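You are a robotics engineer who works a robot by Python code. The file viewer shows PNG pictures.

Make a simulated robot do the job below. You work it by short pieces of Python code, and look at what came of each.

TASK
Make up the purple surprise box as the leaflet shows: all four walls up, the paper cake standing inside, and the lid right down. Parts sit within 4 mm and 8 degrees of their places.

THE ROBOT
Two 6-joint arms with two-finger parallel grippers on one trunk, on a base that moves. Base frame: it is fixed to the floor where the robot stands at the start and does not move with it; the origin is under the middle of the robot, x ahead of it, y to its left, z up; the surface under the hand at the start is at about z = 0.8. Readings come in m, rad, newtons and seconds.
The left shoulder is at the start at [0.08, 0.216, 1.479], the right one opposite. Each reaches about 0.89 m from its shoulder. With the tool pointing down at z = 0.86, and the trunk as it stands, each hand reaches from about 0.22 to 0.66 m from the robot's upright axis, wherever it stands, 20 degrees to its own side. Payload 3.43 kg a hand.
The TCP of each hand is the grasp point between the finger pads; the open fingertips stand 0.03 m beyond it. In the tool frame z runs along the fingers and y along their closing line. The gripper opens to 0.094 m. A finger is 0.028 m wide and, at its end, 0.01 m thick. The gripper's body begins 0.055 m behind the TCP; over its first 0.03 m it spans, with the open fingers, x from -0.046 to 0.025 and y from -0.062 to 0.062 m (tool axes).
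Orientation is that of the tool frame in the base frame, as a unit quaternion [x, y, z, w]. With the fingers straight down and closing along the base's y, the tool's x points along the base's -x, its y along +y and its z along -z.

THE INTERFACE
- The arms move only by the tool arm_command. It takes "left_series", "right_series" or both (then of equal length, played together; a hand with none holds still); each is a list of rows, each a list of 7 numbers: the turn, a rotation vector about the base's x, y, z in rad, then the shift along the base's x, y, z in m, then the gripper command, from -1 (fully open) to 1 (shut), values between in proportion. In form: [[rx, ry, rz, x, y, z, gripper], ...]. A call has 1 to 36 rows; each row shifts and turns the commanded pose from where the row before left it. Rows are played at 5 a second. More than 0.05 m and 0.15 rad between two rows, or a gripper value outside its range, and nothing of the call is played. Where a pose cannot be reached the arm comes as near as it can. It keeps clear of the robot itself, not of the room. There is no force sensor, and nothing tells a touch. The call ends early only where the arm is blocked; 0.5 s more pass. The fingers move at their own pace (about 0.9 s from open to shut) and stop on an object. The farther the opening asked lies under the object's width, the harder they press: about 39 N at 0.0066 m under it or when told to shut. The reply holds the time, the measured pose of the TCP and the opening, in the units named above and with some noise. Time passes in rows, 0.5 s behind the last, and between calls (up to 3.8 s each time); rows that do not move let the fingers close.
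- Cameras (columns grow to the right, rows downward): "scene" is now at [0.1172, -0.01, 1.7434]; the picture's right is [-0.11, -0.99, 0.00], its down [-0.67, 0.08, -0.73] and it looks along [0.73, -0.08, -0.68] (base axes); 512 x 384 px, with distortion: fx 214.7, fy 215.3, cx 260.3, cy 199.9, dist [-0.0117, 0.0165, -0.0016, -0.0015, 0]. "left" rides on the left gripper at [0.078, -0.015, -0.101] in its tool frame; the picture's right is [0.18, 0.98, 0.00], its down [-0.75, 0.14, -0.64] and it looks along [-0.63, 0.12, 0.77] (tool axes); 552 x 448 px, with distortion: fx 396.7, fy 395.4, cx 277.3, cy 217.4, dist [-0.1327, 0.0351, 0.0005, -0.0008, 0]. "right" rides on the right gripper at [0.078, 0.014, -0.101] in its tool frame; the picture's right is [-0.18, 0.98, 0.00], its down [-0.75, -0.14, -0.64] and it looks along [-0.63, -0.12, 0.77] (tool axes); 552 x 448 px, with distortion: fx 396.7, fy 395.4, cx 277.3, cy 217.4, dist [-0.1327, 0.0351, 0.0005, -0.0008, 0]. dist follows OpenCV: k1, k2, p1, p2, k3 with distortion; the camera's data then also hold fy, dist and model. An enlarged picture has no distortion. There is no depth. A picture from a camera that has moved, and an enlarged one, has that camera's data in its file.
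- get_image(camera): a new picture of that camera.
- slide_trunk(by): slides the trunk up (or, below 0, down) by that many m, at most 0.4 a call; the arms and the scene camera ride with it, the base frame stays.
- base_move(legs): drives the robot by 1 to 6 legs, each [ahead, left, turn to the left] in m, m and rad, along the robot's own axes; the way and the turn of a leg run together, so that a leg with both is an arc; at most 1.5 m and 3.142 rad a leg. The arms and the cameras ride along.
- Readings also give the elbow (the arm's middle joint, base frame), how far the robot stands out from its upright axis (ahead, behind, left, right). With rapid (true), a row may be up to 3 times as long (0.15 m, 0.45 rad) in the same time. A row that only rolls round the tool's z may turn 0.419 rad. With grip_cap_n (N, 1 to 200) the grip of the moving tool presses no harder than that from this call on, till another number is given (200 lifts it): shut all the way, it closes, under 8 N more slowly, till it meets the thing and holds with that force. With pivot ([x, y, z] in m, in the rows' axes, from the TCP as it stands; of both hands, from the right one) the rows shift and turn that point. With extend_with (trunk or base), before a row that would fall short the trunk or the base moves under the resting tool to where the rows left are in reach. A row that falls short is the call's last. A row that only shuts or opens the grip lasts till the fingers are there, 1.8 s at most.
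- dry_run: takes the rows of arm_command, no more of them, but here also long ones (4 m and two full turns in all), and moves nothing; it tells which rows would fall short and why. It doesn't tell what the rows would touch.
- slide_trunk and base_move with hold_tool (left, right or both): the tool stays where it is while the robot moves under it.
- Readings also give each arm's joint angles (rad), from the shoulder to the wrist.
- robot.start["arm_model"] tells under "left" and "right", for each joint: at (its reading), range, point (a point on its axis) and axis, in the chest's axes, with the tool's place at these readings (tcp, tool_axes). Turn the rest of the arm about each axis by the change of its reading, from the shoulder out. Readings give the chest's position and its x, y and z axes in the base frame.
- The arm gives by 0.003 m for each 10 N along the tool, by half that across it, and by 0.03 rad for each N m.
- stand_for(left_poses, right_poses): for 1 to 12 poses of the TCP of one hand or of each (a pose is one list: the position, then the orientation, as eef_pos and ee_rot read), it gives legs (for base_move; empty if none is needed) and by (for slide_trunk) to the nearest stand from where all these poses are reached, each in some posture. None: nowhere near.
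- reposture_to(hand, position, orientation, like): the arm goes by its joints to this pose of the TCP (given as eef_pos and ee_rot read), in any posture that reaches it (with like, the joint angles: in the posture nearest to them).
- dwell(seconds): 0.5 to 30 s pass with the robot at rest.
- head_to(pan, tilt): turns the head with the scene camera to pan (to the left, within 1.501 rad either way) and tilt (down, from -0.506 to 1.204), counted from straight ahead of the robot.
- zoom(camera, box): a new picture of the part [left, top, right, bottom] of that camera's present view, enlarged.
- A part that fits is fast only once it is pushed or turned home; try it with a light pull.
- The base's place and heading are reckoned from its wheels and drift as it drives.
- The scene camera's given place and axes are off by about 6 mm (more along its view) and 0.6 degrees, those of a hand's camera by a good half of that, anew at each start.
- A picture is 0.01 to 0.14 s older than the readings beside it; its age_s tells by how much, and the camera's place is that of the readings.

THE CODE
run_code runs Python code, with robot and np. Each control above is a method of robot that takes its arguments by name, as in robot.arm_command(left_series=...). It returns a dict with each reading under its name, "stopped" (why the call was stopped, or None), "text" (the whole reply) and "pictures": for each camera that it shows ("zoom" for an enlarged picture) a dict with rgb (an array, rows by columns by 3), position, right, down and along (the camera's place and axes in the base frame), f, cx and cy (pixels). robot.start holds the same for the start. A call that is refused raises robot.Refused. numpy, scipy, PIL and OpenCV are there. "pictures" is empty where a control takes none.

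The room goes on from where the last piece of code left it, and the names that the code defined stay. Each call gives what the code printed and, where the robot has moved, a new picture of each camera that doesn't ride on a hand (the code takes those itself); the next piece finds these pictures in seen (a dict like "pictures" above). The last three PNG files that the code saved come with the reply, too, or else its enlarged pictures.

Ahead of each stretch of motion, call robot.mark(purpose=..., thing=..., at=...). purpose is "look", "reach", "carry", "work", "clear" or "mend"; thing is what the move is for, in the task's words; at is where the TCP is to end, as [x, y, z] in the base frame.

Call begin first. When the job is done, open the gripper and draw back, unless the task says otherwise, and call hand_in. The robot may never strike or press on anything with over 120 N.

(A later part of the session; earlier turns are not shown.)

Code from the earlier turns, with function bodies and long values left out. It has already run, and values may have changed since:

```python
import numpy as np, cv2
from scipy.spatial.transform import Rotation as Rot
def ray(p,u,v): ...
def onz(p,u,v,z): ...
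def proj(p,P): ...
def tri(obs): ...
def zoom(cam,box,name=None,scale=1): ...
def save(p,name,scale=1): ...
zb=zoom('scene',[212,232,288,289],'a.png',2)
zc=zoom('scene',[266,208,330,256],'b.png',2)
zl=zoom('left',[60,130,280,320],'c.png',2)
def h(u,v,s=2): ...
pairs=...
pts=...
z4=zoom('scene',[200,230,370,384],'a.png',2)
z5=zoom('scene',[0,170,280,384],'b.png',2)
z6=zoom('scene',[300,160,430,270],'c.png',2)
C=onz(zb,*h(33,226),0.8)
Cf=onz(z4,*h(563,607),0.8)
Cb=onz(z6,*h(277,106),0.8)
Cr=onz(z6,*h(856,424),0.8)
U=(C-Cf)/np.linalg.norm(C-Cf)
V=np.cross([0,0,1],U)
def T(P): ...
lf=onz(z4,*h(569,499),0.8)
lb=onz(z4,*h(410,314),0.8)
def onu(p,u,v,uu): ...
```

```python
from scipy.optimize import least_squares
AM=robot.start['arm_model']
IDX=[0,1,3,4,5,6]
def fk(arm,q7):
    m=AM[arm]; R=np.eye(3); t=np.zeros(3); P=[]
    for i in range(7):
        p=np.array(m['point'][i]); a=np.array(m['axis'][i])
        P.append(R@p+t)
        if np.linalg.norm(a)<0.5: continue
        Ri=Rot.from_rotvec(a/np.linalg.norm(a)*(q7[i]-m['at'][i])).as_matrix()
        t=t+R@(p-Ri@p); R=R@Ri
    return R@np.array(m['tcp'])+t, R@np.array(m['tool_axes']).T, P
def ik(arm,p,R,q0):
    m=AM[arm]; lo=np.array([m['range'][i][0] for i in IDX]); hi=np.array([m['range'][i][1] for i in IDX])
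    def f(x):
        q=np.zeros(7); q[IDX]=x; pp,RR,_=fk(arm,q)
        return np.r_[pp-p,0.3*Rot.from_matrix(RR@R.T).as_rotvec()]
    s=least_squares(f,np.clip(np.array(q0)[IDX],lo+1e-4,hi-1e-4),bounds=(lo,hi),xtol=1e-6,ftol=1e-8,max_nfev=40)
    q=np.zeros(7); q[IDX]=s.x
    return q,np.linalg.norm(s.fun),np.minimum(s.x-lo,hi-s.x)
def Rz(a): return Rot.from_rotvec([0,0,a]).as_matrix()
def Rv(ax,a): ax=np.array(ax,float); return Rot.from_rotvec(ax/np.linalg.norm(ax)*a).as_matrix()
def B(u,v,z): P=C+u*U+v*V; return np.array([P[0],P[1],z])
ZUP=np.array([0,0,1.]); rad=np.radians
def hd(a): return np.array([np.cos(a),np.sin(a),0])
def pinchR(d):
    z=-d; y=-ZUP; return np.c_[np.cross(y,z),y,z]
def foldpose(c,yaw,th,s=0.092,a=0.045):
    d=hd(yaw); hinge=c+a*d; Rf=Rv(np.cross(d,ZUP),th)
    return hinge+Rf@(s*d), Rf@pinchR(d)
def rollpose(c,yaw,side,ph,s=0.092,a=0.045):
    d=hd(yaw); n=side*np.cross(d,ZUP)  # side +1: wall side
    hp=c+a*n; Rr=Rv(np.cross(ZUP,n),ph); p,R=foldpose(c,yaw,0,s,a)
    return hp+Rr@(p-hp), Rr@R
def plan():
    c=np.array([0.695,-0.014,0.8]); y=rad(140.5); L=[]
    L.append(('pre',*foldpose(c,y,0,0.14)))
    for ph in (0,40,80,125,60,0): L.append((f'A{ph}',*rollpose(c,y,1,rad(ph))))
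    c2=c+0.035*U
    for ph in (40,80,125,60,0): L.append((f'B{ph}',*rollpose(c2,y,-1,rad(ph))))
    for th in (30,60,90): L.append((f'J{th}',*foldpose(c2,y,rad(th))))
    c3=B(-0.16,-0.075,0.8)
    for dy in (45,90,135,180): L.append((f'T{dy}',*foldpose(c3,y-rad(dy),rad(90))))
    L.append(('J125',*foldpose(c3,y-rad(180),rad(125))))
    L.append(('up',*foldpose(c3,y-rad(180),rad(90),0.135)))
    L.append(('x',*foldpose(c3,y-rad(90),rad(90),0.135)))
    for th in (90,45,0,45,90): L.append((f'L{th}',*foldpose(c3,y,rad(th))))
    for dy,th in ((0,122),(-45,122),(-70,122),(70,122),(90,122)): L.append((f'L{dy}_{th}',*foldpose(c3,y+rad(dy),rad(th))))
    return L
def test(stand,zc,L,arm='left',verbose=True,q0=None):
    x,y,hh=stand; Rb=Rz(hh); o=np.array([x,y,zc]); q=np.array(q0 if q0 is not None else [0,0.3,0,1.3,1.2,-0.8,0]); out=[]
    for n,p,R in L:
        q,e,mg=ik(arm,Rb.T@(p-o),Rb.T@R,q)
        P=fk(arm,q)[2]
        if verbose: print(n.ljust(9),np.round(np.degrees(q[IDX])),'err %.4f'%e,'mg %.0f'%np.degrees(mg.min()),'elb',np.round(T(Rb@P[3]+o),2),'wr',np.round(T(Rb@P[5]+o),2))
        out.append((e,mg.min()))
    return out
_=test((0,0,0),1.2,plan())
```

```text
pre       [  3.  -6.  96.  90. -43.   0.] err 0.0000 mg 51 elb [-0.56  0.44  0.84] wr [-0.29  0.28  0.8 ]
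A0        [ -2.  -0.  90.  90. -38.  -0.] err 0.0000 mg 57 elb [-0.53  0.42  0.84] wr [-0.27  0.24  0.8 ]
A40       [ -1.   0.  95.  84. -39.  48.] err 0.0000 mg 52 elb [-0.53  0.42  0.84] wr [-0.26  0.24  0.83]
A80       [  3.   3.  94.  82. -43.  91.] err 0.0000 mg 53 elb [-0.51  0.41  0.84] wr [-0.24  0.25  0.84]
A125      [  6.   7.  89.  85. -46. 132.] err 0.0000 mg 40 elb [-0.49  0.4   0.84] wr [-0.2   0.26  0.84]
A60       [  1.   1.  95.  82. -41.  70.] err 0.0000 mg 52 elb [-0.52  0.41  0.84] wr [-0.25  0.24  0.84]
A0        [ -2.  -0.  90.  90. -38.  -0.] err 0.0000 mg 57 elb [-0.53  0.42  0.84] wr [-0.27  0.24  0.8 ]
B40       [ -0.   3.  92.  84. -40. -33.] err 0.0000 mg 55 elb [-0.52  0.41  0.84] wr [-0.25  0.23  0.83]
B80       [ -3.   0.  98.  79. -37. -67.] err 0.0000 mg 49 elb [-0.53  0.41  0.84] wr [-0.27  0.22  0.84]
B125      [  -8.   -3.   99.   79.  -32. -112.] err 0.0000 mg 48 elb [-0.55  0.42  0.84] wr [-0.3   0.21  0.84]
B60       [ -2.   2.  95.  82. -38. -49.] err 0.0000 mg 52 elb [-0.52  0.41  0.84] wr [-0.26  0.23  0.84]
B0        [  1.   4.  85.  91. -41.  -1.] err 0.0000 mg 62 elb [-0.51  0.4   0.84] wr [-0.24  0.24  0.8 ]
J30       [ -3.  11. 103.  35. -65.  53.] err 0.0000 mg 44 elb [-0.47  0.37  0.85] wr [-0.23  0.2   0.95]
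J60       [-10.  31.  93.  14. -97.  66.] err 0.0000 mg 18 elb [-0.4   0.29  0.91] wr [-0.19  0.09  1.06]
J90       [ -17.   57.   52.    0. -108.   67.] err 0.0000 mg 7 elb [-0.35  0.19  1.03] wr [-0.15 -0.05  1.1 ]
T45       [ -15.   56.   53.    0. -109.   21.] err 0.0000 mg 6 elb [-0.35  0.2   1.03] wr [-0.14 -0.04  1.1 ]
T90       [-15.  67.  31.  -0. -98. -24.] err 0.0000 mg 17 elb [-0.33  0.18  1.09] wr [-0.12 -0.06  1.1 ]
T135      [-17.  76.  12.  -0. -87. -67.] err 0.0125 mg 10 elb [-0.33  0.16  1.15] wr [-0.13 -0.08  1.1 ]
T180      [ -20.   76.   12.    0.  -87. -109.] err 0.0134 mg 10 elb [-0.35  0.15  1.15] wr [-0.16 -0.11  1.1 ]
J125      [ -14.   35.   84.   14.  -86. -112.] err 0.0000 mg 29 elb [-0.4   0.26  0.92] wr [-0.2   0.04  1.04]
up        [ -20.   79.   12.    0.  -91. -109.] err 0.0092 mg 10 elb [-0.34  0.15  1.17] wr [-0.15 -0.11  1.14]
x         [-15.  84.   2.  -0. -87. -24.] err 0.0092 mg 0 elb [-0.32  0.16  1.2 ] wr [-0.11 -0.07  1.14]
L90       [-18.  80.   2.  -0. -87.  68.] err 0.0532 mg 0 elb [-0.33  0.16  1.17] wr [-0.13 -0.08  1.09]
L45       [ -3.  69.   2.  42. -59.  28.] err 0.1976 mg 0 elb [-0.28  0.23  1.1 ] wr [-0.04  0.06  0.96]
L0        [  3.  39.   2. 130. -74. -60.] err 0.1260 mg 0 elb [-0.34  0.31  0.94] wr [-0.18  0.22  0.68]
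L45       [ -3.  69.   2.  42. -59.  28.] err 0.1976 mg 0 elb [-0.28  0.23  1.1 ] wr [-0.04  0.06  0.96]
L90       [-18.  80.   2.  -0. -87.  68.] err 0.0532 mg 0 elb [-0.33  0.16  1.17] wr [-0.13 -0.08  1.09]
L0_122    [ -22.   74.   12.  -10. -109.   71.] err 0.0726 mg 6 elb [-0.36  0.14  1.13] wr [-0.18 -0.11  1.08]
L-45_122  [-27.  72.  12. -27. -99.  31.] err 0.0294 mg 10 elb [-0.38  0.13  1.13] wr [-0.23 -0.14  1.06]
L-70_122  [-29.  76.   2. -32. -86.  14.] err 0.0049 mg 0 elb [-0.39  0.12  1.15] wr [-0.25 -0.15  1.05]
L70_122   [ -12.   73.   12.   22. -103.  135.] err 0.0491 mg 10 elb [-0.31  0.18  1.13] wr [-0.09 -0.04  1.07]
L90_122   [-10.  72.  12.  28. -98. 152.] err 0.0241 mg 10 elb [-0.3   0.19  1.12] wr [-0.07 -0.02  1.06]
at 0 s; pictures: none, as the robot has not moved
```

```python
def ik2(arm,p,R,q0):
    q0=np.array(q0).copy(); q0[3]=max(q0[3],0.6)
    return ik(arm,p,R,q0)
def test(stand,zc,L,arm='left',verbose=True,q0=None):
    x,y,hh=stand; Rb=Rz(hh); o=np.array([x,y,zc]); q=np.array(q0 if q0 is not None else [0,0.3,0,1.3,1.2,-0.8,0]); out=[]
    for n,p,R in L:
        q,e,mg=ik2(arm,Rb.T@(p-o),Rb.T@R,q)
        P=fk(arm,q)[2]
        if verbose: print(n.ljust(9),np.round(np.degrees(q[IDX])),'err %.4f'%e,'mg %.0f'%np.degrees(mg.min()),'elb',np.round(T(Rb@P[3]+o),2),'wr',np.round(T(Rb@P[5]+o),2))
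        out.append((e,mg.min()))
    return np.array(out)
hU=np.arctan2(U[1],U[0])
def standT(u,v,hdeg): P=B(u,v,0); return (P[0],P[1],hU+rad(hdeg))
for zc in (1.25,1.3):
    print(zc); _=test(standT(-0.70,0.30,-55),zc,plan())
```

```text
1.25
pre       [ 33. -21. 100.  99. -51. -15.] err 0.0000 mg 45 elb [-0.57  0.4   0.9 ] wr [-0.29  0.28  0.8 ]
A0        [ 24. -16.  96. 101. -43. -15.] err 0.0000 mg 50 elb [-0.54  0.39  0.89] wr [-0.27  0.24  0.8 ]
A40       [ 26. -16. 102.  95. -44.  33.] err 0.0000 mg 45 elb [-0.54  0.39  0.89] wr [-0.26  0.24  0.83]
A80       [ 30. -14. 102.  91. -48.  78.] err 0.0000 mg 45 elb [-0.52  0.38  0.89] wr [-0.24  0.25  0.84]
A125      [ 35. -10.  97.  92. -52. 122.] err 0.0000 mg 50 elb [-0.5   0.37  0.89] wr [-0.2   0.26  0.84]
A60       [ 28. -15. 103.  93. -45.  56.] err 0.0000 mg 44 elb [-0.53  0.39  0.89] wr [-0.25  0.24  0.84]
A0        [ 24. -16.  96. 101. -43. -15.] err 0.0000 mg 50 elb [-0.54  0.39  0.89] wr [-0.27  0.24  0.8 ]
B40       [ 26. -14. 100.  94. -44. -46.] err 0.0000 mg 47 elb [-0.52  0.38  0.89] wr [-0.25  0.23  0.83]
B80       [ 22. -17. 105.  93. -39. -83.] err 0.0000 mg 42 elb [-0.54  0.4   0.89] wr [-0.27  0.22  0.84]
B125      [  15.  -20.  106.   97.  -33. -133.] err 0.0000 mg 39 elb [-0.55  0.42  0.9 ] wr [-0.3   0.21  0.84]
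B60       [ 24. -16. 103.  93. -42. -64.] err 0.0000 mg 44 elb [-0.53  0.39  0.89] wr [-0.26  0.23  0.84]
B0        [ 28. -12.  92.  99. -46. -13.] err 0.0000 mg 54 elb [-0.51  0.38  0.89] wr [-0.24  0.24  0.8 ]
J30       [ 22.  -8. 116.  39. -61.  46.] err 0.0000 mg 31 elb [-0.49  0.37  0.89] wr [-0.23  0.2   0.95]
J60       [ 12.  12. 114.  14. -99.  66.] err 0.0000 mg 16 elb [-0.4   0.28  0.9 ] wr [-0.19  0.09  1.06]
J90       [   4.   33.   84.   -0. -115.   68.] err 0.0249 mg 0 elb [-0.33  0.18  0.97] wr [-0.15 -0.05  1.08]
T45       [   6.   32.   85.   -0. -115.   22.] err 0.0271 mg 0 elb [-0.33  0.19  0.96] wr [-0.14 -0.04  1.08]
T90       [   6.   38.   77.   -0. -115.  -23.] err 0.0072 mg 0 elb [-0.31  0.17  0.99] wr [-0.12 -0.06  1.09]
T135      [   3.   42.   71.   -0. -113.  -66.] err 0.0000 mg 2 elb [-0.31  0.15  1.01] wr [-0.12 -0.1   1.1 ]
T180      [  -0.   43.   70.   -0. -113. -107.] err 0.0000 mg 2 elb [-0.32  0.13  1.01] wr [-0.15 -0.12  1.1 ]
J125      [   7.   15.  106.   14.  -89. -110.] err 0.0000 mg 26 elb [-0.39  0.26  0.91] wr [-0.2   0.04  1.04]
up        [  -0.   46.   70.   -0. -115. -107.] err 0.0154 mg 0 elb [-0.31  0.12  1.03] wr [-0.14 -0.12  1.13]
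x         [   6.   42.   76.   -0. -115.  -23.] err 0.0343 mg 0 elb [-0.3   0.16  1.  ] wr [-0.11 -0.07  1.12]
L90       [   3.   28.   91.   -0. -115.   70.] err 0.0388 mg 0 elb [-0.35  0.2   0.95] wr [-0.17 -0.03  1.07]
L45       [ 17.  -4. 123.  24. -81.  60.] err 0.0000 mg 24 elb [-0.47  0.35  0.89] wr [-0.24  0.17  1.01]
L0        [ 28. -16.  96. 100. -47. -14.] err 0.0000 mg 50 elb [-0.54  0.39  0.89] wr [-0.26  0.25  0.8 ]
L45       [ 17.  -4. 123.  24. -81.  60.] err 0.0000 mg 24 elb [-0.47  0.35  0.89] wr [-0.24  0.17  1.01]
L90       [   3.   28.   91.   -0. -115.   70.] err 0.0388 mg 0 elb [-0.35  0.2   0.95] wr [-0.17 -0.03  1.07]
L0_122    [  -2.   63.   20.   -9. -115.   73.] err 0.0066 mg 0 elb [-0.29  0.07  1.12] wr [-0.12 -0.19  1.05]
L-45_122  [  -8.   47.   51.  -29. -115.   27.] err 0.0204 mg 0 elb [-0.35  0.1   1.03] wr [-0.2  -0.19  1.04]
L-70_122  [ -11.   36.   75.  -34. -114.   -0.] err 0.0000 mg 1 elb [-0.38  0.14  0.98] wr [-0.25 -0.14  1.05]
L70_122   [   9.   71.    2.   21. -100.  131.] err 0.0298 mg 0 elb [-0.23  0.1   1.17] wr [-0.02 -0.1   1.04]
L90_122   [  12.   43.   60.   31. -115.  162.] err 0.0154 mg 0 elb [-0.28  0.17  1.01] wr [-0.05 -0.05  1.04]
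1.3
pre       [ 33. -18.  88. 106. -53. -26.] err 0.0000 mg 48 elb [-0.55  0.39  0.94] wr [-0.29  0.28  0.8 ]
A0        [ 24. -14.  84. 110. -45. -28.] err 0.0000 mg 52 elb [-0.52  0.38  0.94] wr [-0.27  0.24  0.8 ]
A40       [ 26. -14.  91. 104. -45.  20.] err 0.0000 mg 52 elb [-0.52  0.38  0.94] wr [-0.26  0.24  0.83]
A80       [ 30. -12.  92.  99. -48.  66.] err 0.0000 mg 54 elb [-0.51  0.38  0.94] wr [-0.24  0.25  0.84]
A125      [ 35.  -8.  86.  99. -53. 111.] err 0.0000 mg 58 elb [-0.49  0.36  0.94] wr [-0.2   0.26  0.84]
A60       [ 28. -14.  92. 101. -46.  44.] err 0.0000 mg 52 elb [-0.52  0.38  0.94] wr [-0.25  0.24  0.84]
A0        [ 24. -14.  84. 110. -45. -28.] err 0.0000 mg 52 elb [-0.52  0.38  0.94] wr [-0.27  0.24  0.8 ]
B40       [ 26. -12.  89. 104. -45. -59.] err 0.0000 mg 54 elb [-0.51  0.38  0.94] wr [-0.25  0.23  0.83]
B80       [ 22. -15.  94. 103. -41. -97.] err 0.0000 mg 51 elb [-0.53  0.39  0.94] wr [-0.27  0.22  0.84]
B125      [  15.  -18.   95.  109.  -35. -148.] err 0.0000 mg 24 elb [-0.54  0.41  0.94] wr [-0.3   0.21  0.84]
B60       [ 24. -14.  92. 103. -43. -77.] err 0.0000 mg 52 elb [-0.52  0.38  0.94] wr [-0.26  0.23  0.84]
B0        [ 28.  -9.  80. 108. -48. -25.] err 0.0000 mg 56 elb [-0.49  0.37  0.94] wr [-0.24  0.24  0.8 ]
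J30       [ 22.  -9. 108.  43. -55.  39.] err 0.0000 mg 39 elb [-0.49  0.37  0.94] wr [-0.23  0.2   0.95]
J60       [ 12.   8. 109.  14. -90.  64.] err 0.0000 mg 25 elb [-0.41  0.3   0.95] wr [-0.19  0.09  1.06]
J90       [   4.   31.   82.   -0. -113.   68.] err 0.0000 mg 2 elb [-0.34  0.19  1.01] wr [-0.15 -0.05  1.1 ]
T45       [   6.   30.   84.   -0. -113.   22.] err 0.0000 mg 2 elb [-0.34  0.2   1.  ] wr [-0.14 -0.04  1.1 ]
T90       [   6.   36.   74.   -0. -109.  -23.] err 0.0000 mg 6 elb [-0.32  0.18  1.03] wr [-0.12 -0.06  1.1 ]
T135      [   3.   40.   65.   -0. -106.  -66.] err 0.0000 mg 9 elb [-0.32  0.15  1.05] wr [-0.12 -0.1   1.1 ]
T180      [  -0.   41.   65.   -0. -105. -107.] err 0.0000 mg 10 elb [-0.33  0.14  1.05] wr [-0.15 -0.12  1.1 ]
J125      [   7.   12.  101.   14.  -81. -112.] err 0.0000 mg 34 elb [-0.4   0.27  0.95] wr [-0.2   0.04  1.04]
up        [  -0.   42.   69.   -0. -112. -107.] err 0.0000 mg 3 elb [-0.32  0.14  1.06] wr [-0.15 -0.12  1.14]
x         [   6.   38.   77.   -0. -115.  -23.] err 0.0027 mg 0 elb [-0.31  0.17  1.04] wr [-0.12 -0.06  1.14]
L90       [   3.   26.   89.   -0. -115.   70.] err 0.0043 mg 0 elb [-0.36  0.21  0.99] wr [-0.17 -0.03  1.09]
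L45       [ 17.  -6. 117.  25. -72.  56.] err 0.0000 mg 30 elb [-0.48  0.36  0.94] wr [-0.24  0.17  1.01]
L0        [ 28. -13.  84. 108. -49. -26.] err 0.0000 mg 53 elb [-0.52  0.38  0.94] wr [-0.26  0.25  0.8 ]
L45       [ 17.  -6. 117.  25. -72.  56.] err 0.0000 mg 30 elb [-0.48  0.36  0.94] wr [-0.24  0.17  1.01]
L90       [   3.   26.   89.   -0. -115.   70.] err 0.0043 mg 0 elb [-0.36  0.21  0.99] wr [-0.17 -0.03  1.09]
L0_122    [  -2.   63.   12.   -8. -106.   74.] err 0.0058 mg 9 elb [-0.29  0.07  1.17] wr [-0.13 -0.18  1.05]
L-45_122  [  -9.   43.   51.  -28. -112.   29.] err 0.0000 mg 3 elb [-0.35  0.11  1.06] wr [-0.21 -0.17  1.05]
L-70_122  [ -11.   34.   68.  -33. -107.    4.] err 0.0000 mg 8 elb [-0.38  0.15  1.02] wr [-0.25 -0.14  1.05]
L70_122   [  9.  67.   2.  21. -95. 130.] err 0.0156 mg 0 elb [-0.23  0.11  1.19] wr [-0.04 -0.09  1.04]
L90_122   [  12.   40.   57.   30. -111.  158.] err 0.0000 mg 4 elb [-0.29  0.18  1.05] wr [-0.05 -0.04  1.05]
at 0 s; pictures: none, as the robot has not moved
```

```python
def plan2(yL=135):
    c=np.array([0.695,-0.014,0.8]); y=rad(140.5); L=[]
    L.append(('pre',*foldpose(c,y,0,0.14)))
    for ph in (0,60,122,60,0): L.append((f'A{ph}',*rollpose(c,y,1,rad(ph))))
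    c2=c+0.03*U
    for ph in (60,122,60,0): L.append((f'B{ph}',*rollpose(c2,y,-1,rad(ph))))
    for th in (45,90): L.append((f'J{th}',*foldpose(c2,y,rad(th))))
    c3=B(-0.16,-0.07,0.8); y2=rad(yL)
    for dy in (120,60,0): L.append((f'T{dy}',*foldpose(c3,y2+rad(dy-180),rad(90))))
    L.append(('J122',*foldpose(c3,y2-rad(180),rad(122))))
    L.append(('up',*foldpose(c3,y2-rad(180),rad(90),0.135)))
    L.append(('x',*foldpose(c3,y2-rad(90),rad(90),0.135)))
    for th in (45,0,45,90): L.append((f'L{th}',*foldpose(c3,y2,rad(th))))
    for dy,th in ((0,122),(-30,122)): L.append((f'L{dy}_{th}',*foldpose(c3,y2+rad(dy),rad(th))))
    return L
L=plan2()
def stand_from_sh(us,vs,hdeg,side=1):
    o=Rz(rad(hdeg))[:2,:2]@np.array([0.08,0.216*side]); return standT(us-o[0],vs-o[1],hdeg),(us-o[0],vs-o[1])
for us,vs in ((-0.5,0.3),(-0.55,0.3),(-0.6,0.3),(-0.55,0.25),(-0.6,0.25),(-0.55,0.35),(-0.5,0.35)):
    for zc in (1.28,1.33,1.38):
        st,cc=stand_from_sh(us,vs,-55)
        o=test(st,zc,L,verbose=False)
        i=np.argmin(o[:,1])
        print(us,vs,zc,np.round(cc,2),'maxerr %.4f'%o[:,0].max(),'minmg %.0f'%np.degrees(o[i,1]),L[i][0],'mg(last2)',np.round(np.degrees(o[-2:,1])),'w/o',np.round(np.degrees(o[:-2,1].min())))
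```

```text
-0.5 0.3 1.28 [-0.72  0.24] maxerr 0.0312 minmg 0 J90 mg(last2) [0. 0.] w/o 0.0
-0.5 0.3 1.33 [-0.72  0.24] maxerr 0.0017 minmg 0 L0_122 mg(last2) [0. 1.] w/o 0.0
-0.5 0.3 1.38 [-0.72  0.24] maxerr 0.0016 minmg 8 x mg(last2) [10. 10.] w/o 8.0
-0.55 0.3 1.28 [-0.77  0.24] maxerr 0.0153 minmg 0 x mg(last2) [0. 0.] w/o 0.0
-0.55 0.3 1.33 [-0.77  0.24] maxerr 0.0068 minmg 4 L90 mg(last2) [10.  8.] w/o 4.0
-0.55 0.3 1.38 [-0.77  0.24] maxerr 0.0246 minmg 10 L0_122 mg(last2) [10. 21.] w/o 13.0
-0.6 0.3 1.28 [-0.82  0.24] maxerr 0.0178 minmg 1 L90 mg(last2) [10.  8.] w/o 1.0
-0.6 0.3 1.33 [-0.82  0.24] maxerr 0.0324 minmg 9 L90 mg(last2) [10. 10.] w/o 9.0
-0.6 0.3 1.38 [-0.82  0.24] maxerr 0.0495 minmg 10 B0 mg(last2) [10. 10.] w/o 10.0
-0.55 0.25 1.28 [-0.77  0.19] maxerr 0.0294 minmg 0 T120 mg(last2) [0. 0.] w/o 0.0
-0.55 0.25 1.33 [-0.77  0.19] maxerr 0.0008 minmg 0 L0_122 mg(last2) [0. 3.] w/o 1.0
-0.55 0.25 1.38 [-0.77  0.19] maxerr 0.0000 minmg 9 x mg(last2) [14. 11.] w/o 9.0
-0.6 0.25 1.28 [-0.82  0.19] maxerr 0.0104 minmg 0 L90 mg(last2) [1. 2.] w/o 0.0
-0.6 0.25 1.33 [-0.82  0.19] maxerr 0.0058 minmg 5 L90 mg(last2) [10. 10.] w/o 5.0
-0.6 0.25 1.38 [-0.82  0.19] maxerr 0.0237 minmg 10 L0 mg(last2) [10. 21.] w/o 10.0
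-0.55 0.35 1.28 [-0.77  0.29] maxerr 0.0217 minmg 0 L90 mg(last2) [10.  9.] w/o 0.0
-0.55 0.35 1.33 [-0.77  0.29] maxerr 0.0362 minmg 8 L90 mg(last2) [10. 10.] w/o 8.0
-0.55 0.35 1.38 [-0.77  0.29] maxerr 0.0531 minmg 10 L-30_122 mg(last2) [10. 10.] w/o 13.0
-0.5 0.35 1.28 [-0.72  0.29] maxerr 0.0155 minmg 0 x mg(last2) [4. 0.] w/o 0.0
-0.5 0.35 1.33 [-0.72  0.29] maxerr 0.0137 minmg 4 L90 mg(last2) [10.  9.] w/o 4.0
-0.5 0.35 1.38 [-0.72  0.29] maxerr 0.0313 minmg 9 B122 mg(last2) [10. 10.] w/o 9.0
at 0 s; pictures: none, as the robot has not moved
```

```python
_=test((0,0,rad(-47)),1.36,L,q0=[1,0,0,1.3,1.9,-0.8,-0.5])
r=robot.get_image(camera='left'); print(r.keys()); print(r['text'])
from scipy.spatial.transform import Slerp
def quatR(q): return Rot.from_quat(q).as_matrix()
def gw(w): return float(np.clip(1-2*w/0.094,-1,1))
def ease(n):
    t=np.arange(1,n+1)/n; return 0.5-0.5*np.cos(np.pi*t)
def line(p0,R0,p1,R1,ts):
    rv=Rot.from_matrix(R1@R0.T).as_rotvec()
    return [(p0+(p1-p0)*t,Rot.from_rotvec(rv*t).as_matrix()@R0) for t in ts]
def rows_of(p0,R0,poses,grips):
    if np.isscalar(grips): grips=[grips]*len(poses)
    rows=[]
    for (p,R),g in zip(poses,grips):
        rows.append([*map(float,Rot.from_matrix(R@R0.T).as_rotvec()),*map(float,p-p0),float(g)]); p0,R0=p,R
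    return rows
p0=np.array(robot.start['left_eef_pos']); R0=quatR(robot.start['left_ee_rot'])
ph,Rh=foldpose(np.array([0.695,-0.012,0.925]),rad(140.5),0,0.19)
print(ph, np.degrees(Rot.from_matrix(Rh@R0.T).magnitude()))
path=line(p0,R0,ph,Rh,ease(20))
_=test((0,0,0),1.479,[(str(i),*x) for i,x in enumerate(path)][::2]+[('end',ph,Rh)],q0=robot.start['left_joint angles'])
for a in (-15,-30,-47): _=test((0,0,rad(a)),1.479,[('turn',ph,Rh)],q0=[0.5,0,0,1.3,1.9,-0.8,-0.8])
print(robot.dry_run(left_series=rows_of(p0,R0,path,-1))['text'])
```

```text
pre       [ 86.  -9.  68.  96. -80. -32.] err 0.0000 mg 21 elb [-0.54  0.26  1.  ] wr [-0.29  0.28  0.8 ]
A0        [ 75.  -7.  65. 102. -71. -33.] err 0.0000 mg 32 elb [-0.52  0.26  1.  ] wr [-0.27  0.24  0.8 ]
A60       [ 77.  -7.  75.  98. -71.  36.] err 0.0000 mg 30 elb [-0.53  0.26  1.  ] wr [-0.25  0.24  0.84]
A122      [ 80.  -0.  67.  97. -74.  98.] err 0.0000 mg 27 elb [-0.48  0.26  1.  ] wr [-0.21  0.26  0.84]
A60       [ 77.  -7.  75.  98. -71.  36.] err 0.0000 mg 30 elb [-0.53  0.26  1.  ] wr [-0.25  0.24  0.84]
A0        [ 75.  -7.  65. 102. -71. -33.] err 0.0000 mg 32 elb [-0.52  0.26  1.  ] wr [-0.27  0.24  0.8 ]
B60       [ 73.  -9.  76. 100. -68. -85.] err 0.0000 mg 34 elb [-0.54  0.26  1.  ] wr [-0.26  0.23  0.84]
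B122      [  68.  -15.   81.  103.  -64. -149.] err 0.0000 mg 23 elb [-0.58  0.27  1.  ] wr [-0.31  0.21  0.84]
B60       [ 73.  -9.  76. 100. -68. -85.] err 0.0000 mg 34 elb [-0.54  0.26  1.  ] wr [-0.26  0.23  0.84]
B0        [ 75.  -2.  60. 102. -71. -33.] err 0.0000 mg 32 elb [-0.49  0.26  1.  ] wr [-0.24  0.24  0.8 ]
J45       [ 61.  -6. 105.  36. -72.  34.] err 0.0000 mg 42 elb [-0.52  0.26  1.  ] wr [-0.22  0.15  1.01]
J90       [  40.   21.   87.   -0. -108.   57.] err 0.0000 mg 7 elb [-0.39  0.15  1.03] wr [-0.15 -0.05  1.1 ]
T120      [  43.   23.   83.   -0. -107.  -11.] err 0.0000 mg 8 elb [-0.38  0.15  1.04] wr [-0.13 -0.04  1.1 ]
T60       [  40.   29.   74.   -0. -103.  -68.] err 0.0000 mg 12 elb [-0.36  0.12  1.06] wr [-0.12 -0.08  1.1 ]
T0        [  35.   29.   75.   -0. -103. -123.] err 0.0000 mg 12 elb [-0.37  0.11  1.06] wr [-0.15 -0.11  1.1 ]
J122      [  47.    7.   97.   22.  -82. -134.] err 0.0000 mg 33 elb [-0.45  0.21  1.01] wr [-0.18  0.04  1.05]
up        [  35.   30.   80.   -0. -110. -123.] err 0.0000 mg 5 elb [-0.37  0.11  1.06] wr [-0.15 -0.11  1.14]
x         [  42.   28.   83.   -0. -111.  -40.] err 0.0000 mg 4 elb [-0.36  0.13  1.06] wr [-0.12 -0.06  1.14]
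L45       [ 65.  -6. 106.  40. -79.  26.] err 0.0000 mg 36 elb [-0.52  0.26  1.  ] wr [-0.21  0.18  1.01]
L0        [ 81.  -0.  59.  96. -81. -32.] err 0.0000 mg 26 elb [-0.48  0.26  1.  ] wr [-0.23  0.26  0.8 ]
L45       [ 65.  -6. 106.  40. -79.  26.] err 0.0000 mg 36 elb [-0.52  0.26  1.  ] wr [-0.21  0.18  1.01]
L90       [  41.   17.   93.   -0. -110.   51.] err 0.0000 mg 5 elb [-0.41  0.17  1.02] wr [-0.17 -0.03  1.1 ]
L0_122    [  31.   41.   44.  -16. -113.   58.] err 0.0000 mg 2 elb [-0.34  0.06  1.11] wr [-0.14 -0.18  1.05]
L-30_122  [  27.   32.   61.  -27. -110.   30.] err 0.0000 mg 5 elb [-0.39  0.08  1.07] wr [-0.19 -0.18  1.05]
dict_keys(['stopped', 'text', 'taken', 'pictures'])
taken
[0.5137 0.1375 0.925 ] 100.3437276902368
0         [ -13.    5.  109.    1. -114.   14.] err 0.0000 mg 1 elb [-0.51  0.39  1.12] wr [-0.3   0.17  1.22]
2         [ -11.    4.  110.    4. -110.   15.] err 0.0000 mg 5 elb [-0.52  0.4   1.12] wr [-0.3   0.18  1.21]
4         [  -7.    1.  110.   11. -103.   16.] err 0.0000 mg 12 elb [-0.53  0.41  1.12] wr [-0.29  0.21  1.2 ]
6         [ -2.  -2. 109.  21. -93.  16.] err 0.0000 mg 22 elb [-0.54  0.42  1.12] wr [-0.28  0.25  1.17]
8         [  4.  -5. 106.  34. -80.  13.] err 0.0000 mg 35 elb [-0.56  0.44  1.11] wr [-0.28  0.28  1.13]
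10        [  9.  -7.  99.  49. -68.   6.] err 0.0000 mg 47 elb [-0.57  0.44  1.12] wr [-0.28  0.31  1.08]
12        [ 12.  -8.  89.  68. -59.  -5.] err 0.0000 mg 56 elb [-0.57  0.44  1.12] wr [-0.28  0.33  1.03]
14        [ 12.  -6.  78.  87. -55. -19.] err 0.0000 mg 60 elb [-0.56  0.44  1.11] wr [-0.29  0.34  0.98]
16        [ 12.  -4.  69. 103. -55. -30.] err 0.0000 mg 60 elb [-0.55  0.43  1.12] wr [-0.3   0.33  0.95]
18        [ 11.  -2.  63. 112. -56. -36.] err 0.0000 mg 52 elb [-0.54  0.43  1.12] wr [-0.3   0.33  0.93]
end       [ 11.  -2.  62. 113. -56. -37.] err 0.0000 mg 51 elb [-0.54  0.43  1.12] wr [-0.3   0.33  0.92]
turn      [ 35.  -9.  69. 106. -64. -34.] err 0.0000 mg 51 elb [-0.55  0.39  1.12] wr [-0.3   0.33  0.92]
turn      [ 64. -12.  72.  98. -76. -31.] err 0.0000 mg 39 elb [-0.56  0.33  1.12] wr [-0.3   0.33  0.92]
turn      [ 98. -10.  70.  90. -91. -30.] err 0.0000 mg 9 elb [-0.54  0.25  1.12] wr [-0.3   0.33  0.92]
every row is in reach
at 0 s; pictures: scene
```

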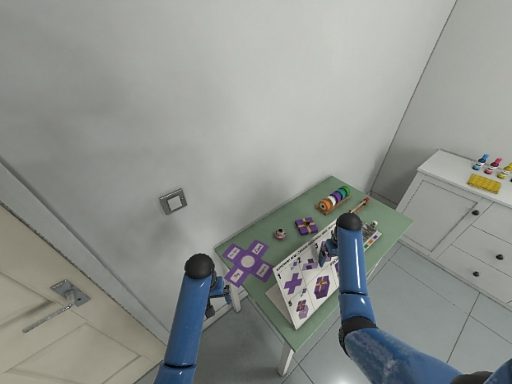

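```python
S={'p':p0.copy(),'R':R0.copy(),'g':-1.0,'last':robot.start}
LOG=[]
def meas(r=None):
    r=r or S['last']; return np.array(r['left_eef_pos']),quatR(r['left_ee_rot'])
def report(r):
    p,R=meas(r)
    print('t',r['clock'],'stopped',r['stopped'],'p',p,'dp mm',np.round((p-S['p'])*1e3,1),'dR deg',np.round(np.degrees(Rot.from_matrix(R@S['R'].T).as_rotvec()),2),'w',r['left_gripper_width'],'q',np.round(np.degrees(r['left_joint angles'])),'chest',r['chest position'])
def go(poses,grips=None,**kw):
    if grips is None: grips=S['g']
    rows=rows_of(S['p'],S['R'],poses,grips)
    r=robot.arm_command(left_series=rows,**kw)
    S['p'],S['R']=poses[-1][0].copy(),poses[-1][1].copy(); S['g']=rows[-1][6]; S['last']=r; LOG.append(r['text'])
    report(r); return r
def pic(cam,name=None,scale=1):
    p=robot.get_image(camera=cam)['pictures'][cam]
    if name: save(p,name,scale)
    return p
zl0=zoom('left',[90,150,250,320])
ph,Rh=foldpose(np.array([0.695,-0.010,0.925]),rad(140.5),0,0.155)
robot.mark(purpose='reach',thing='purple surprise box (overhanging wall)',at=ph.tolist())
r=go(line(S['p'],S['R'],ph,Rh,ease(19)),-1)
print(r['text'])
pL1=pic('left','a.png',2)
```

```text
t 4.2 stopped None p [0.5413 0.1166 0.9246] dp mm [ 0.6 -0.6 -0.4] dR deg [0.   0.18 0.06] w 0.094 q [  6.   2.   0.  57. 117. -53. -40.] chest [0.0012, -0.0005, 1.4787]
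clock: 4.2
left_eef_pos: [0.5413, 0.1166, 0.9246]
left_ee_rot: [-0.303, 0.64, -0.639, 0.301]
left_gripper_width: 0.094
left_joint angles: [0.103, 0.037, 0.0, 0.997, 2.039, -0.922, -0.695]
left_elbow: [0.1297, 0.2236, 1.1168]
right_eef_pos: [0.5432, -0.3406, 1.0097]
right_ee_rot: [0.0, 1.0, 0.0, 0.0]
right_gripper_width: 0.094
right_joint angles: [0.264, 0.37, 0.0, 1.51, 0.0, -1.878, -0.264]
right_elbow: [0.2398, -0.2618, 1.1549]
left joints allow a turn about the tool's z of: [2.269, -3.665]
trunk travel left (down, up): [-0.811, 0.029]
robot x, y, heading: [0.0007, -0.0014, -0.0]
stands out: [0.59, 0.332, 0.313, 0.403]
chest position: [0.0012, -0.0005, 1.4787]
chest axes: [[1.0, 0.0, -0.0003], [0.0, 1.0, 0.0], [0.0003, 0.0, 1.0]]
head pan, tilt: [-0.113, 0.745]
at 4 s; pictures: scene, a.png
```

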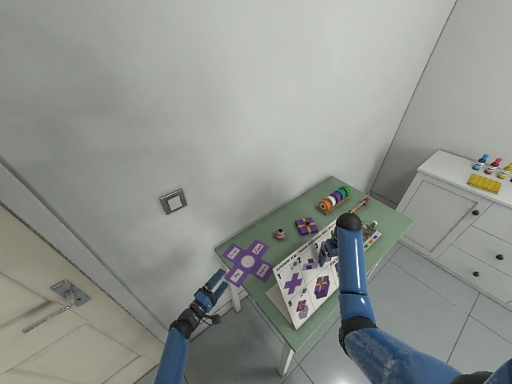

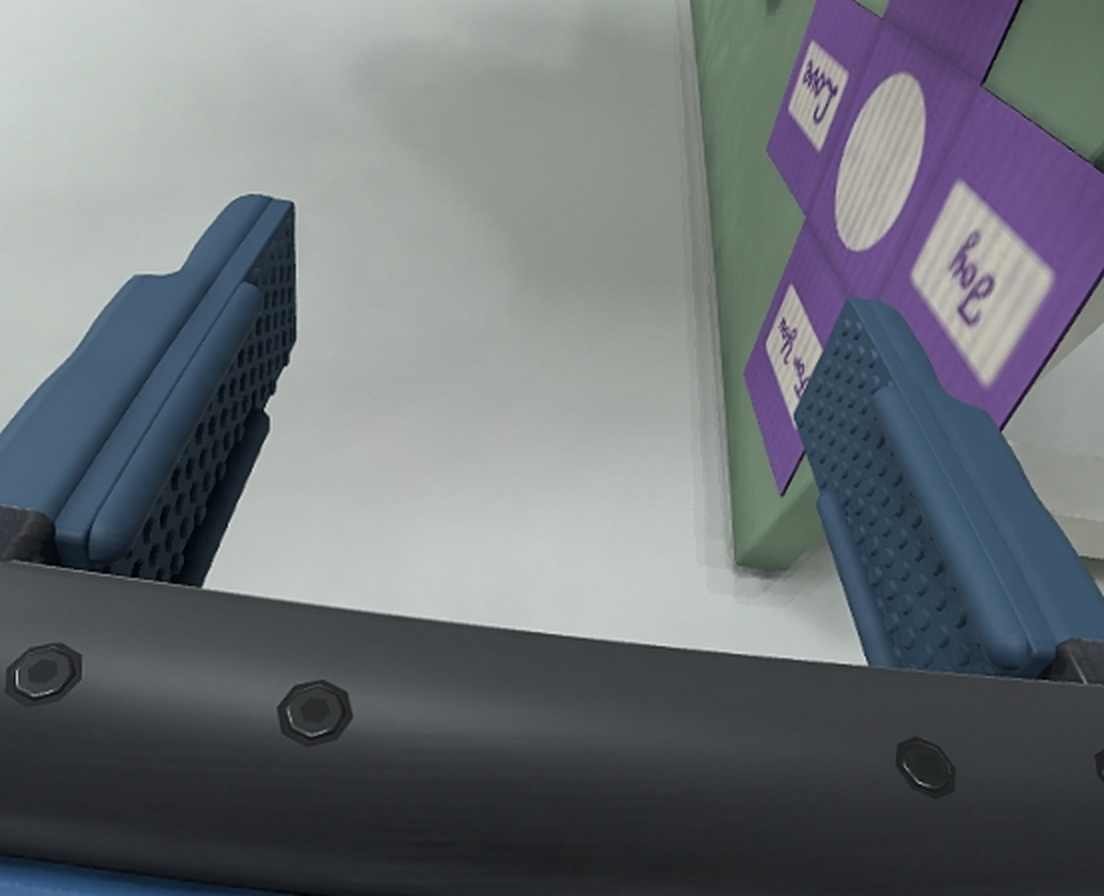

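```python
za=zoom('left',[370,0,552,130],'a.png',2)
zb1=zoom('left',[350,130,530,290],'b.png',2)
zf=zoom('left',[80,85,200,190],'c.png',2)
zs1=zoom('scene',[180,250,250,330])
```

```text
at 4 s; pictures: a.png, b.png, c.png
```

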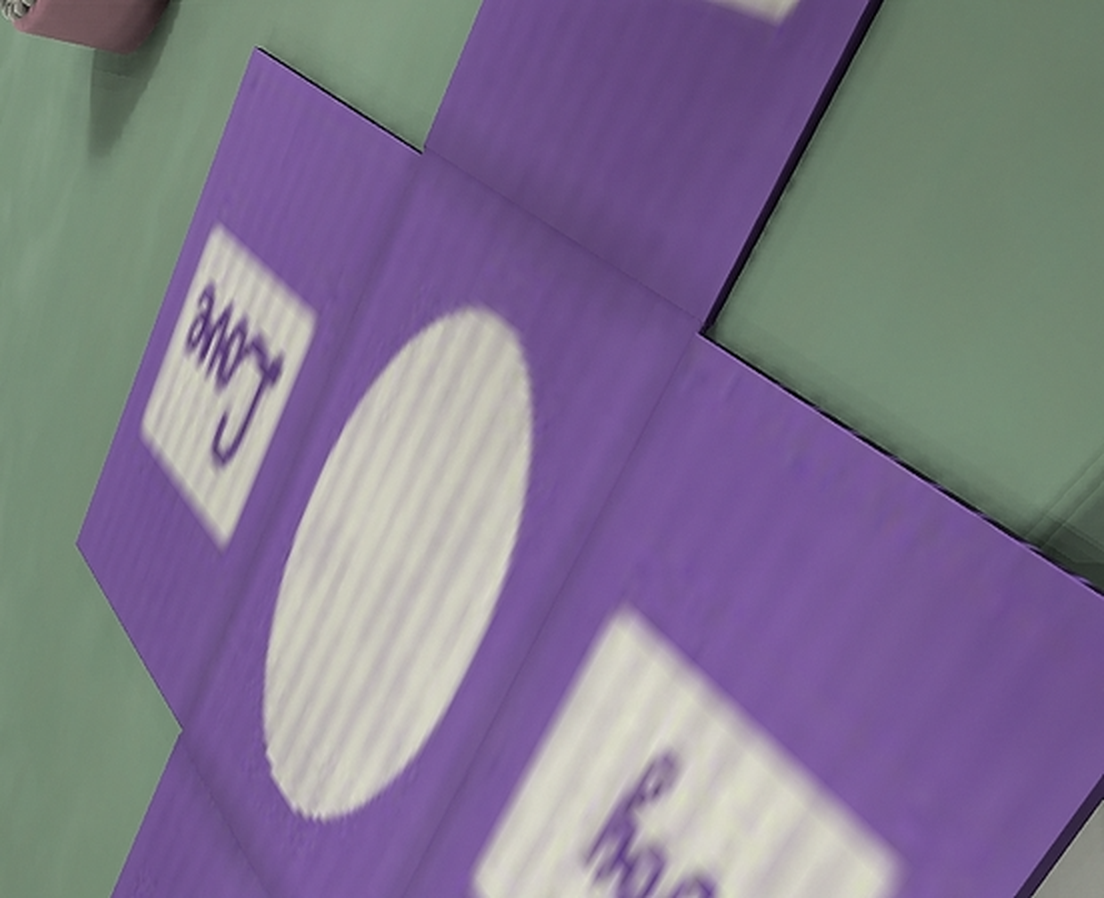

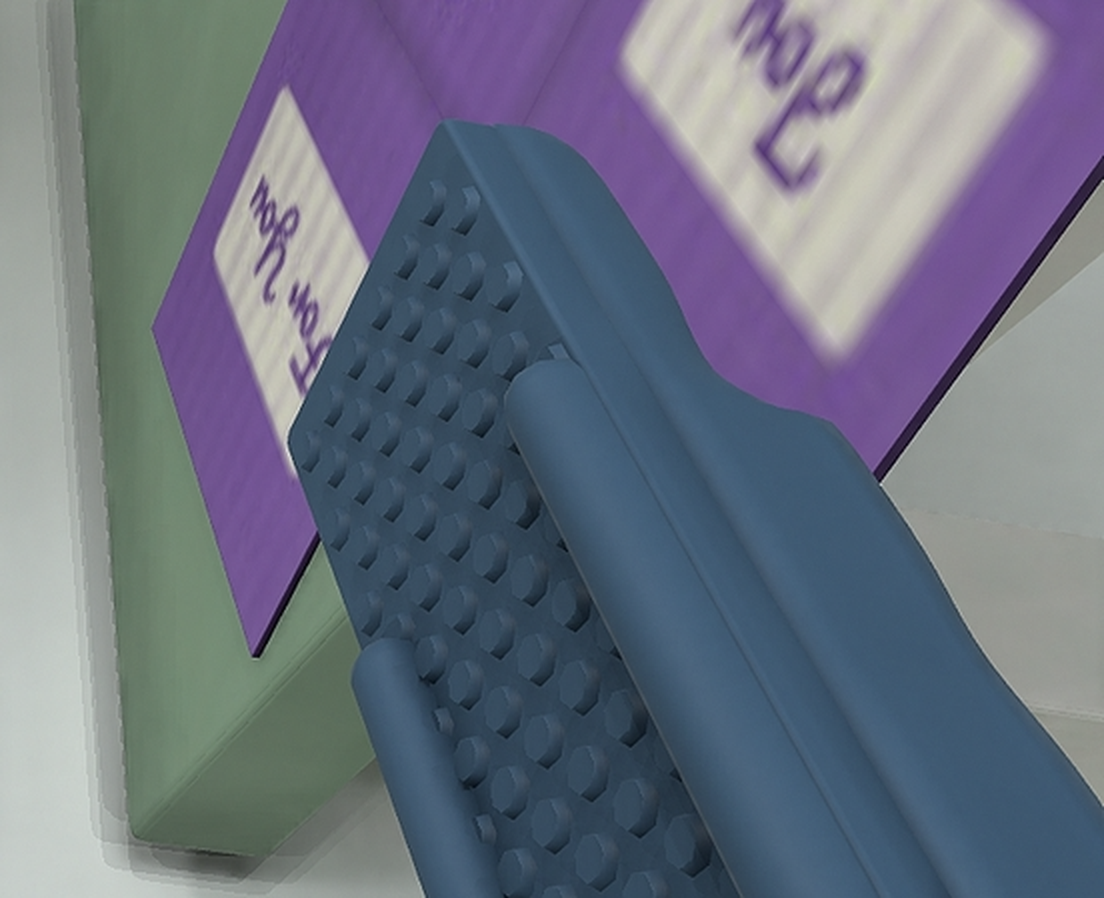

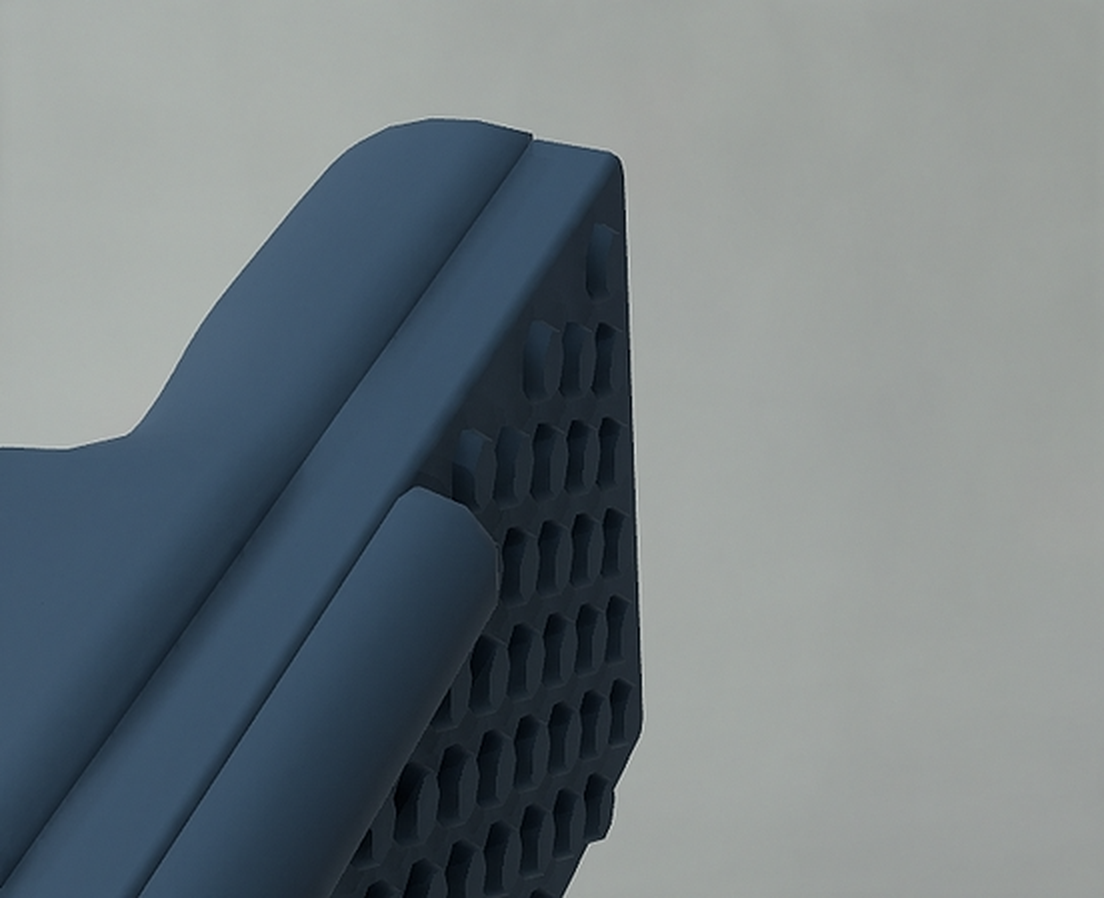

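```python
def corr(p,x):
    # x: shift (cam axes, m) and turn (cam axes, rad)
    A=np.c_[p['right'],p['down'],p['along']]; u_,_,vt=np.linalg.svd(A); A=u_@vt
    A2=A@Rot.from_rotvec(x[3:]).as_matrix()
    q=dict(p); q['position']=np.array(p['position'])+A@x[:3]; q['right'],q['down'],q['along']=A2.T
    return q
def blankpts(b,dm):
    Ln,wn,Lw,ww=dm; e1=hd(b[3]); e2=np.cross(e1,ZUP); c=np.array(b[:3])
    D={'JoyO1':(Ln,wn),'JoyO2':(Ln,-wn),'LO1':(-Ln,wn),'LO2':(-Ln,-wn),'FO1':(ww,Lw),'FO2':(-ww,Lw),'SO2':(ww,-Lw),'SO1':(-ww,-Lw),'I_JF':(ww,wn),'I_SJ':(ww,-wn),'I_FL':(-ww,wn),'I_LS':(-ww,-wn)}
    return {k:c+a*e1+bb*e2 for k,(a,bb) in D.items()}
obs=[]
for k,a in pts.items():
    if k[0]!='t': obs.append(('S',zb,k,h(*a),0.7))
for k,(a,b) in pairs.items(): obs.append(('L0',zl,k,h(*b),0.8))
for k,a in {'LO2':(257,49),'LO1':(76,544),'I_FL':(182,730),'I_LS':(423,153),'I_SJ':(699,332)}.items(): obs.append(('L1',za,k,h(*a),0.8))
for k,a in {'FO2':(152,329),'FO1':(253,655)}.items(): obs.append(('L1',zb1,k,h(*a),0.8))
pT1,RT1=meas()
# tool pose implied by the picture's nominal camera pose is taken from the readings
fobs=[(zf,(1,-1),h(622,155)),(zf,(-1,-1),h(644,733)),(zb1,(1,1),h(445,121)),(zb1,(-1,1),h(287,440))]
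def res(x,show=False):
    cl,cs,b,dm,fg,n0,n1=x[:6],x[6:12],x[12:16],x[16:20],x[20:23],x[23:29],x[29:35]
    P=blankpts(b,dm); r=[]
    for t,p,k,uv,s in obs:
        q=corr(p,cs) if t=='S' else corr(p,cl+(n0 if t=='L0' else n1))
        e=proj(q,P[k])-uv; r+=list(e/s)
        if show: print(t,k,e)
    for p,(sx,sy),uv in fobs:
        e=proj(corr(p,cl+n1*0),pT1+RT1@np.array([sx*fg[0],sy*fg[1],fg[2]]))-uv; r+=list(e/4)
        if show: print('f',e)
    r+=list(cl[:3]/0.002)+list(cl[3:]/0.004)+list(cs[:3]/0.005)+list(cs[3:]/0.008)
    r+=[(fg[0]-0.013)/0.002,(fg[1]-0.0475)/0.001,(fg[2]-0.03)/0.001]
    for n in (n0,n1): r+=list(n[:3]/0.0004)+list(n[3:]/0.0015)
    return np.array(r)
x0=np.r_[np.zeros(12),0.695,-0.01,0.8,rad(140.5),0.132,0.043,0.131,0.0457,0.013,0.0475,0.03,np.zeros(12)]
s=least_squares(res,x0,x_scale=0.001); X=s.x; res(X,True)
cov=np.linalg.inv(s.jac.T@s.jac); sd=np.sqrt(np.diag(cov))
print('cost',2*s.cost)
for n,sl in (('cl',slice(0,6)),('cs',slice(6,12)),('b',slice(12,16)),('dm',slice(16,20)),('fg',slice(20,23)),('n',slice(23,35))): print(n,X[sl],sd[sl])
print(np.degrees(X[15]))
```

```text
S JoyO1 [-0.5562 -0.3548]
S JoyO2 [0.1526 0.5182]
S I_JF [1.0943 0.1962]
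S FO1 [-0.2524 -0.6147]
S FO2 [ 0.1385 -0.0928]
S I_FL [-0.2312  0.6146]
S LO1 [-0.687  -0.0653]
S LO2 [0.2998 0.3936]
S I_LS [-0.2422 -0.4328]
S SO2 [0.4588 0.0484]
S I_SJ [-0.244  -0.2408]
L0 JoyO1 [0.4402 0.9033]
L0 JoyO2 [ 0.3713 -0.1043]
L0 I_JF [-0.8583 -0.7884]
L0 FO1 [-0.1186  0.263 ]
L0 I_FL [ 0.2924 -0.6301]
L1 LO2 [-0.4981 -0.2294]
L1 LO1 [0.3064 0.984 ]
L1 I_FL [-0.1174 -0.4489]
L1 I_LS [-0.8901  0.4116]
L1 I_SJ [ 0.6412 -0.1735]
L1 FO2 [ 0.1821 -0.8231]
L1 FO1 [0.0722 0.1521]
f [1.0701 0.9654]
f [-0.5802  0.1947]
f [-1.6992 -0.55  ]
f [-0.7189  1.1387]
cost 47.78021390922656
cl [-0.0027 -0.0025  0.0069  0.0025 -0.0063 -0.0018] [0.0004 0.0006 0.001  0.0021 0.0017 0.0018]
cs [-0.     -0.0014 -0.004   0.0008 -0.0099  0.0071] [0.0038 0.0036 0.0039 0.0031 0.0031 0.0033]
b [ 0.6968 -0.0009  0.8027  2.4538] [0.0018 0.0008 0.0011 0.0025]
dm [0.1326 0.0439 0.1329 0.0457] [0.0007 0.0003 0.0008 0.0003]
fg [0.0141 0.0491 0.0301] [0.0003 0.0005 0.0009]
n [ 0.0001 -0.0001  0.0001  0.0011  0.0006  0.0014 -0.0001 -0.0001  0.0001
 -0.0004 -0.0013 -0.0016] [0.0004 0.0004 0.0004 0.0014 0.0013 0.0014 0.0004 0.0004 0.0004 0.0014
 0.0014 0.0013]
140.5936554706122
at 4 s; pictures: none, as the robot has not moved
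```

```python
robot.mark(purpose='reach',thing='purple surprise box (overhanging wall)',at=S['p'].tolist())
r=robot.base_move(legs=[[0,0,-0.79]],hold_tool='left'); S['last']=r; report(r); print(r['text'])
r=robot.head_to(pan=0.62,tilt=0.9); S['last']=r; report(r)
pL2=pic('left','a.png',1)
zz=zoom('scene',[230,150,400,300],'b.png',2)
```

```text
t 10.8 stopped None p [0.54   0.1244 0.9243] dp mm [-0.7  7.2 -0.7] dR deg [0.33 0.06 1.04] w 0.094 q [ 87. -10.   0.  70.  95. -82. -30.] chest [0.0009, -0.0006, 1.4787]
clock: 10.8
left_eef_pos: [0.54, 0.1244, 0.9243]
left_ee_rot: [-0.307, 0.639, -0.635, 0.308]
left_gripper_width: 0.094
left_joint angles: [1.51, -0.173, 0.0, 1.22, 1.651, -1.426, -0.531]
left_elbow: [0.1884, 0.0806, 1.1158]
right_eef_pos: [0.148, -0.6225, 1.0105]
right_ee_rot: [0.379, 0.926, 0.0, -0.001]
right_gripper_width: 0.094
right_joint angles: [0.264, 0.37, 0.0, 1.51, 0.0, -1.878, -0.264]
right_elbow: [-0.0106, -0.3514, 1.1566]
trunk travel left (down, up): [-0.811, 0.029]
robot x, y, heading: [-0.0049, 0.0001, -0.778]
stands out: [0.589, 0.406, 0.506, 0.403]
chest position: [0.0009, -0.0006, 1.4787]
chest axes: [[0.7137, -0.7005, -0.0001], [0.7005, 0.7137, 0.0], [0.0001, -0.0001, 1.0]]
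head pan, tilt: [-0.113, 0.745]
t 12.3 stopped None p [0.5399 0.1244 0.9243] dp mm [-0.8  7.2 -0.7] dR deg [0.33 0.06 1.04] w 0.094 q [ 87. -10.   0.  70.  95. -82. -30.] chest [0.0009, -0.0006, 1.4787]
at 12 s; pictures: scene, a.png, b.png
```

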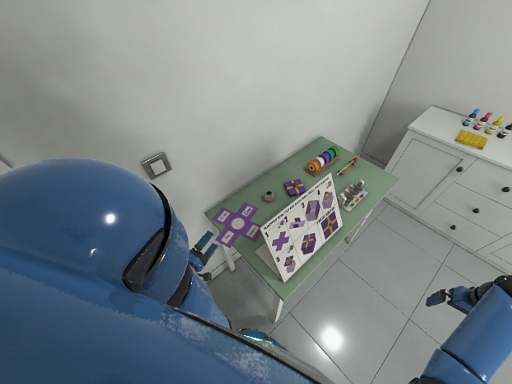

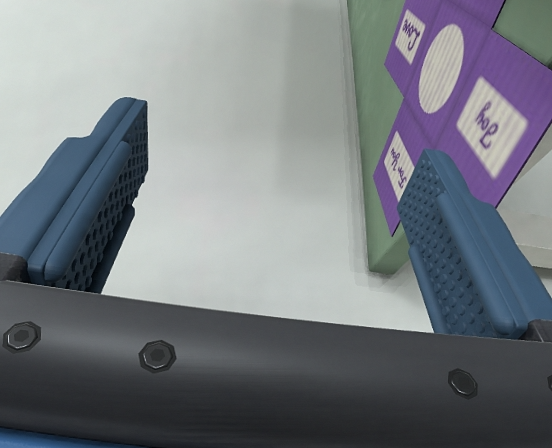

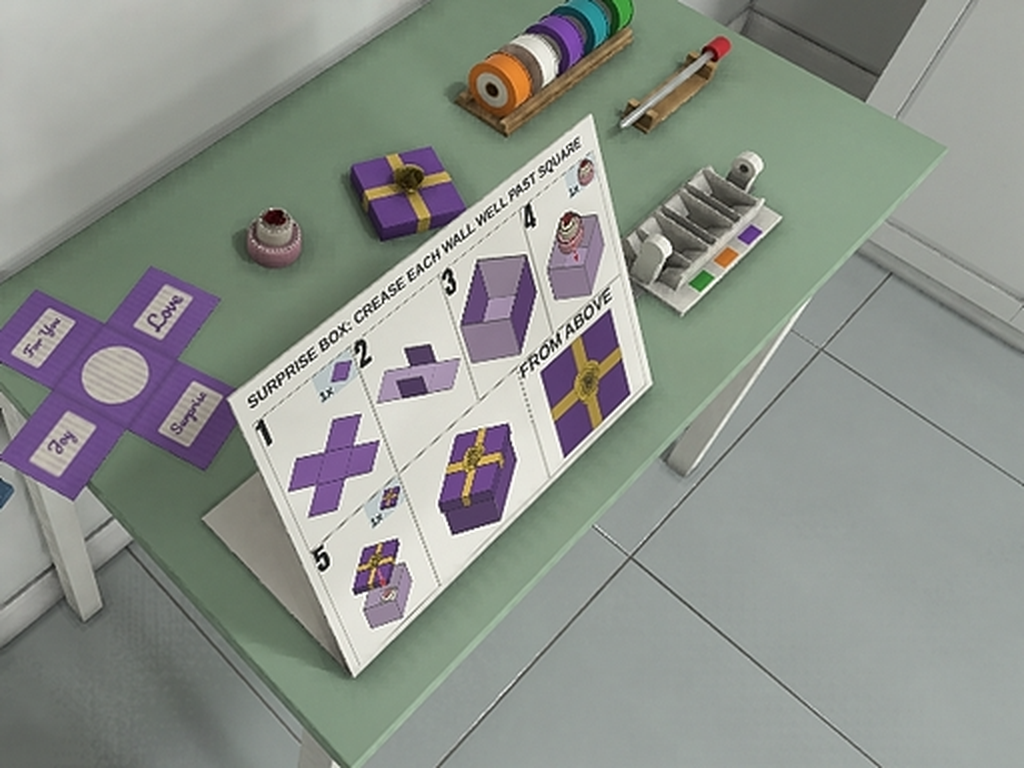

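```python
z=zoom('scene',[285,170,349,232],'a.png',2)
za2=zoom('left',[360,0,542,130],'b.png',2)
zb2=zoom('left',[340,120,520,280],'c.png',2)
zs2=zoom('scene',[205,195,275,255])
```

```text
at 12 s; pictures: a.png, b.png, c.png
```

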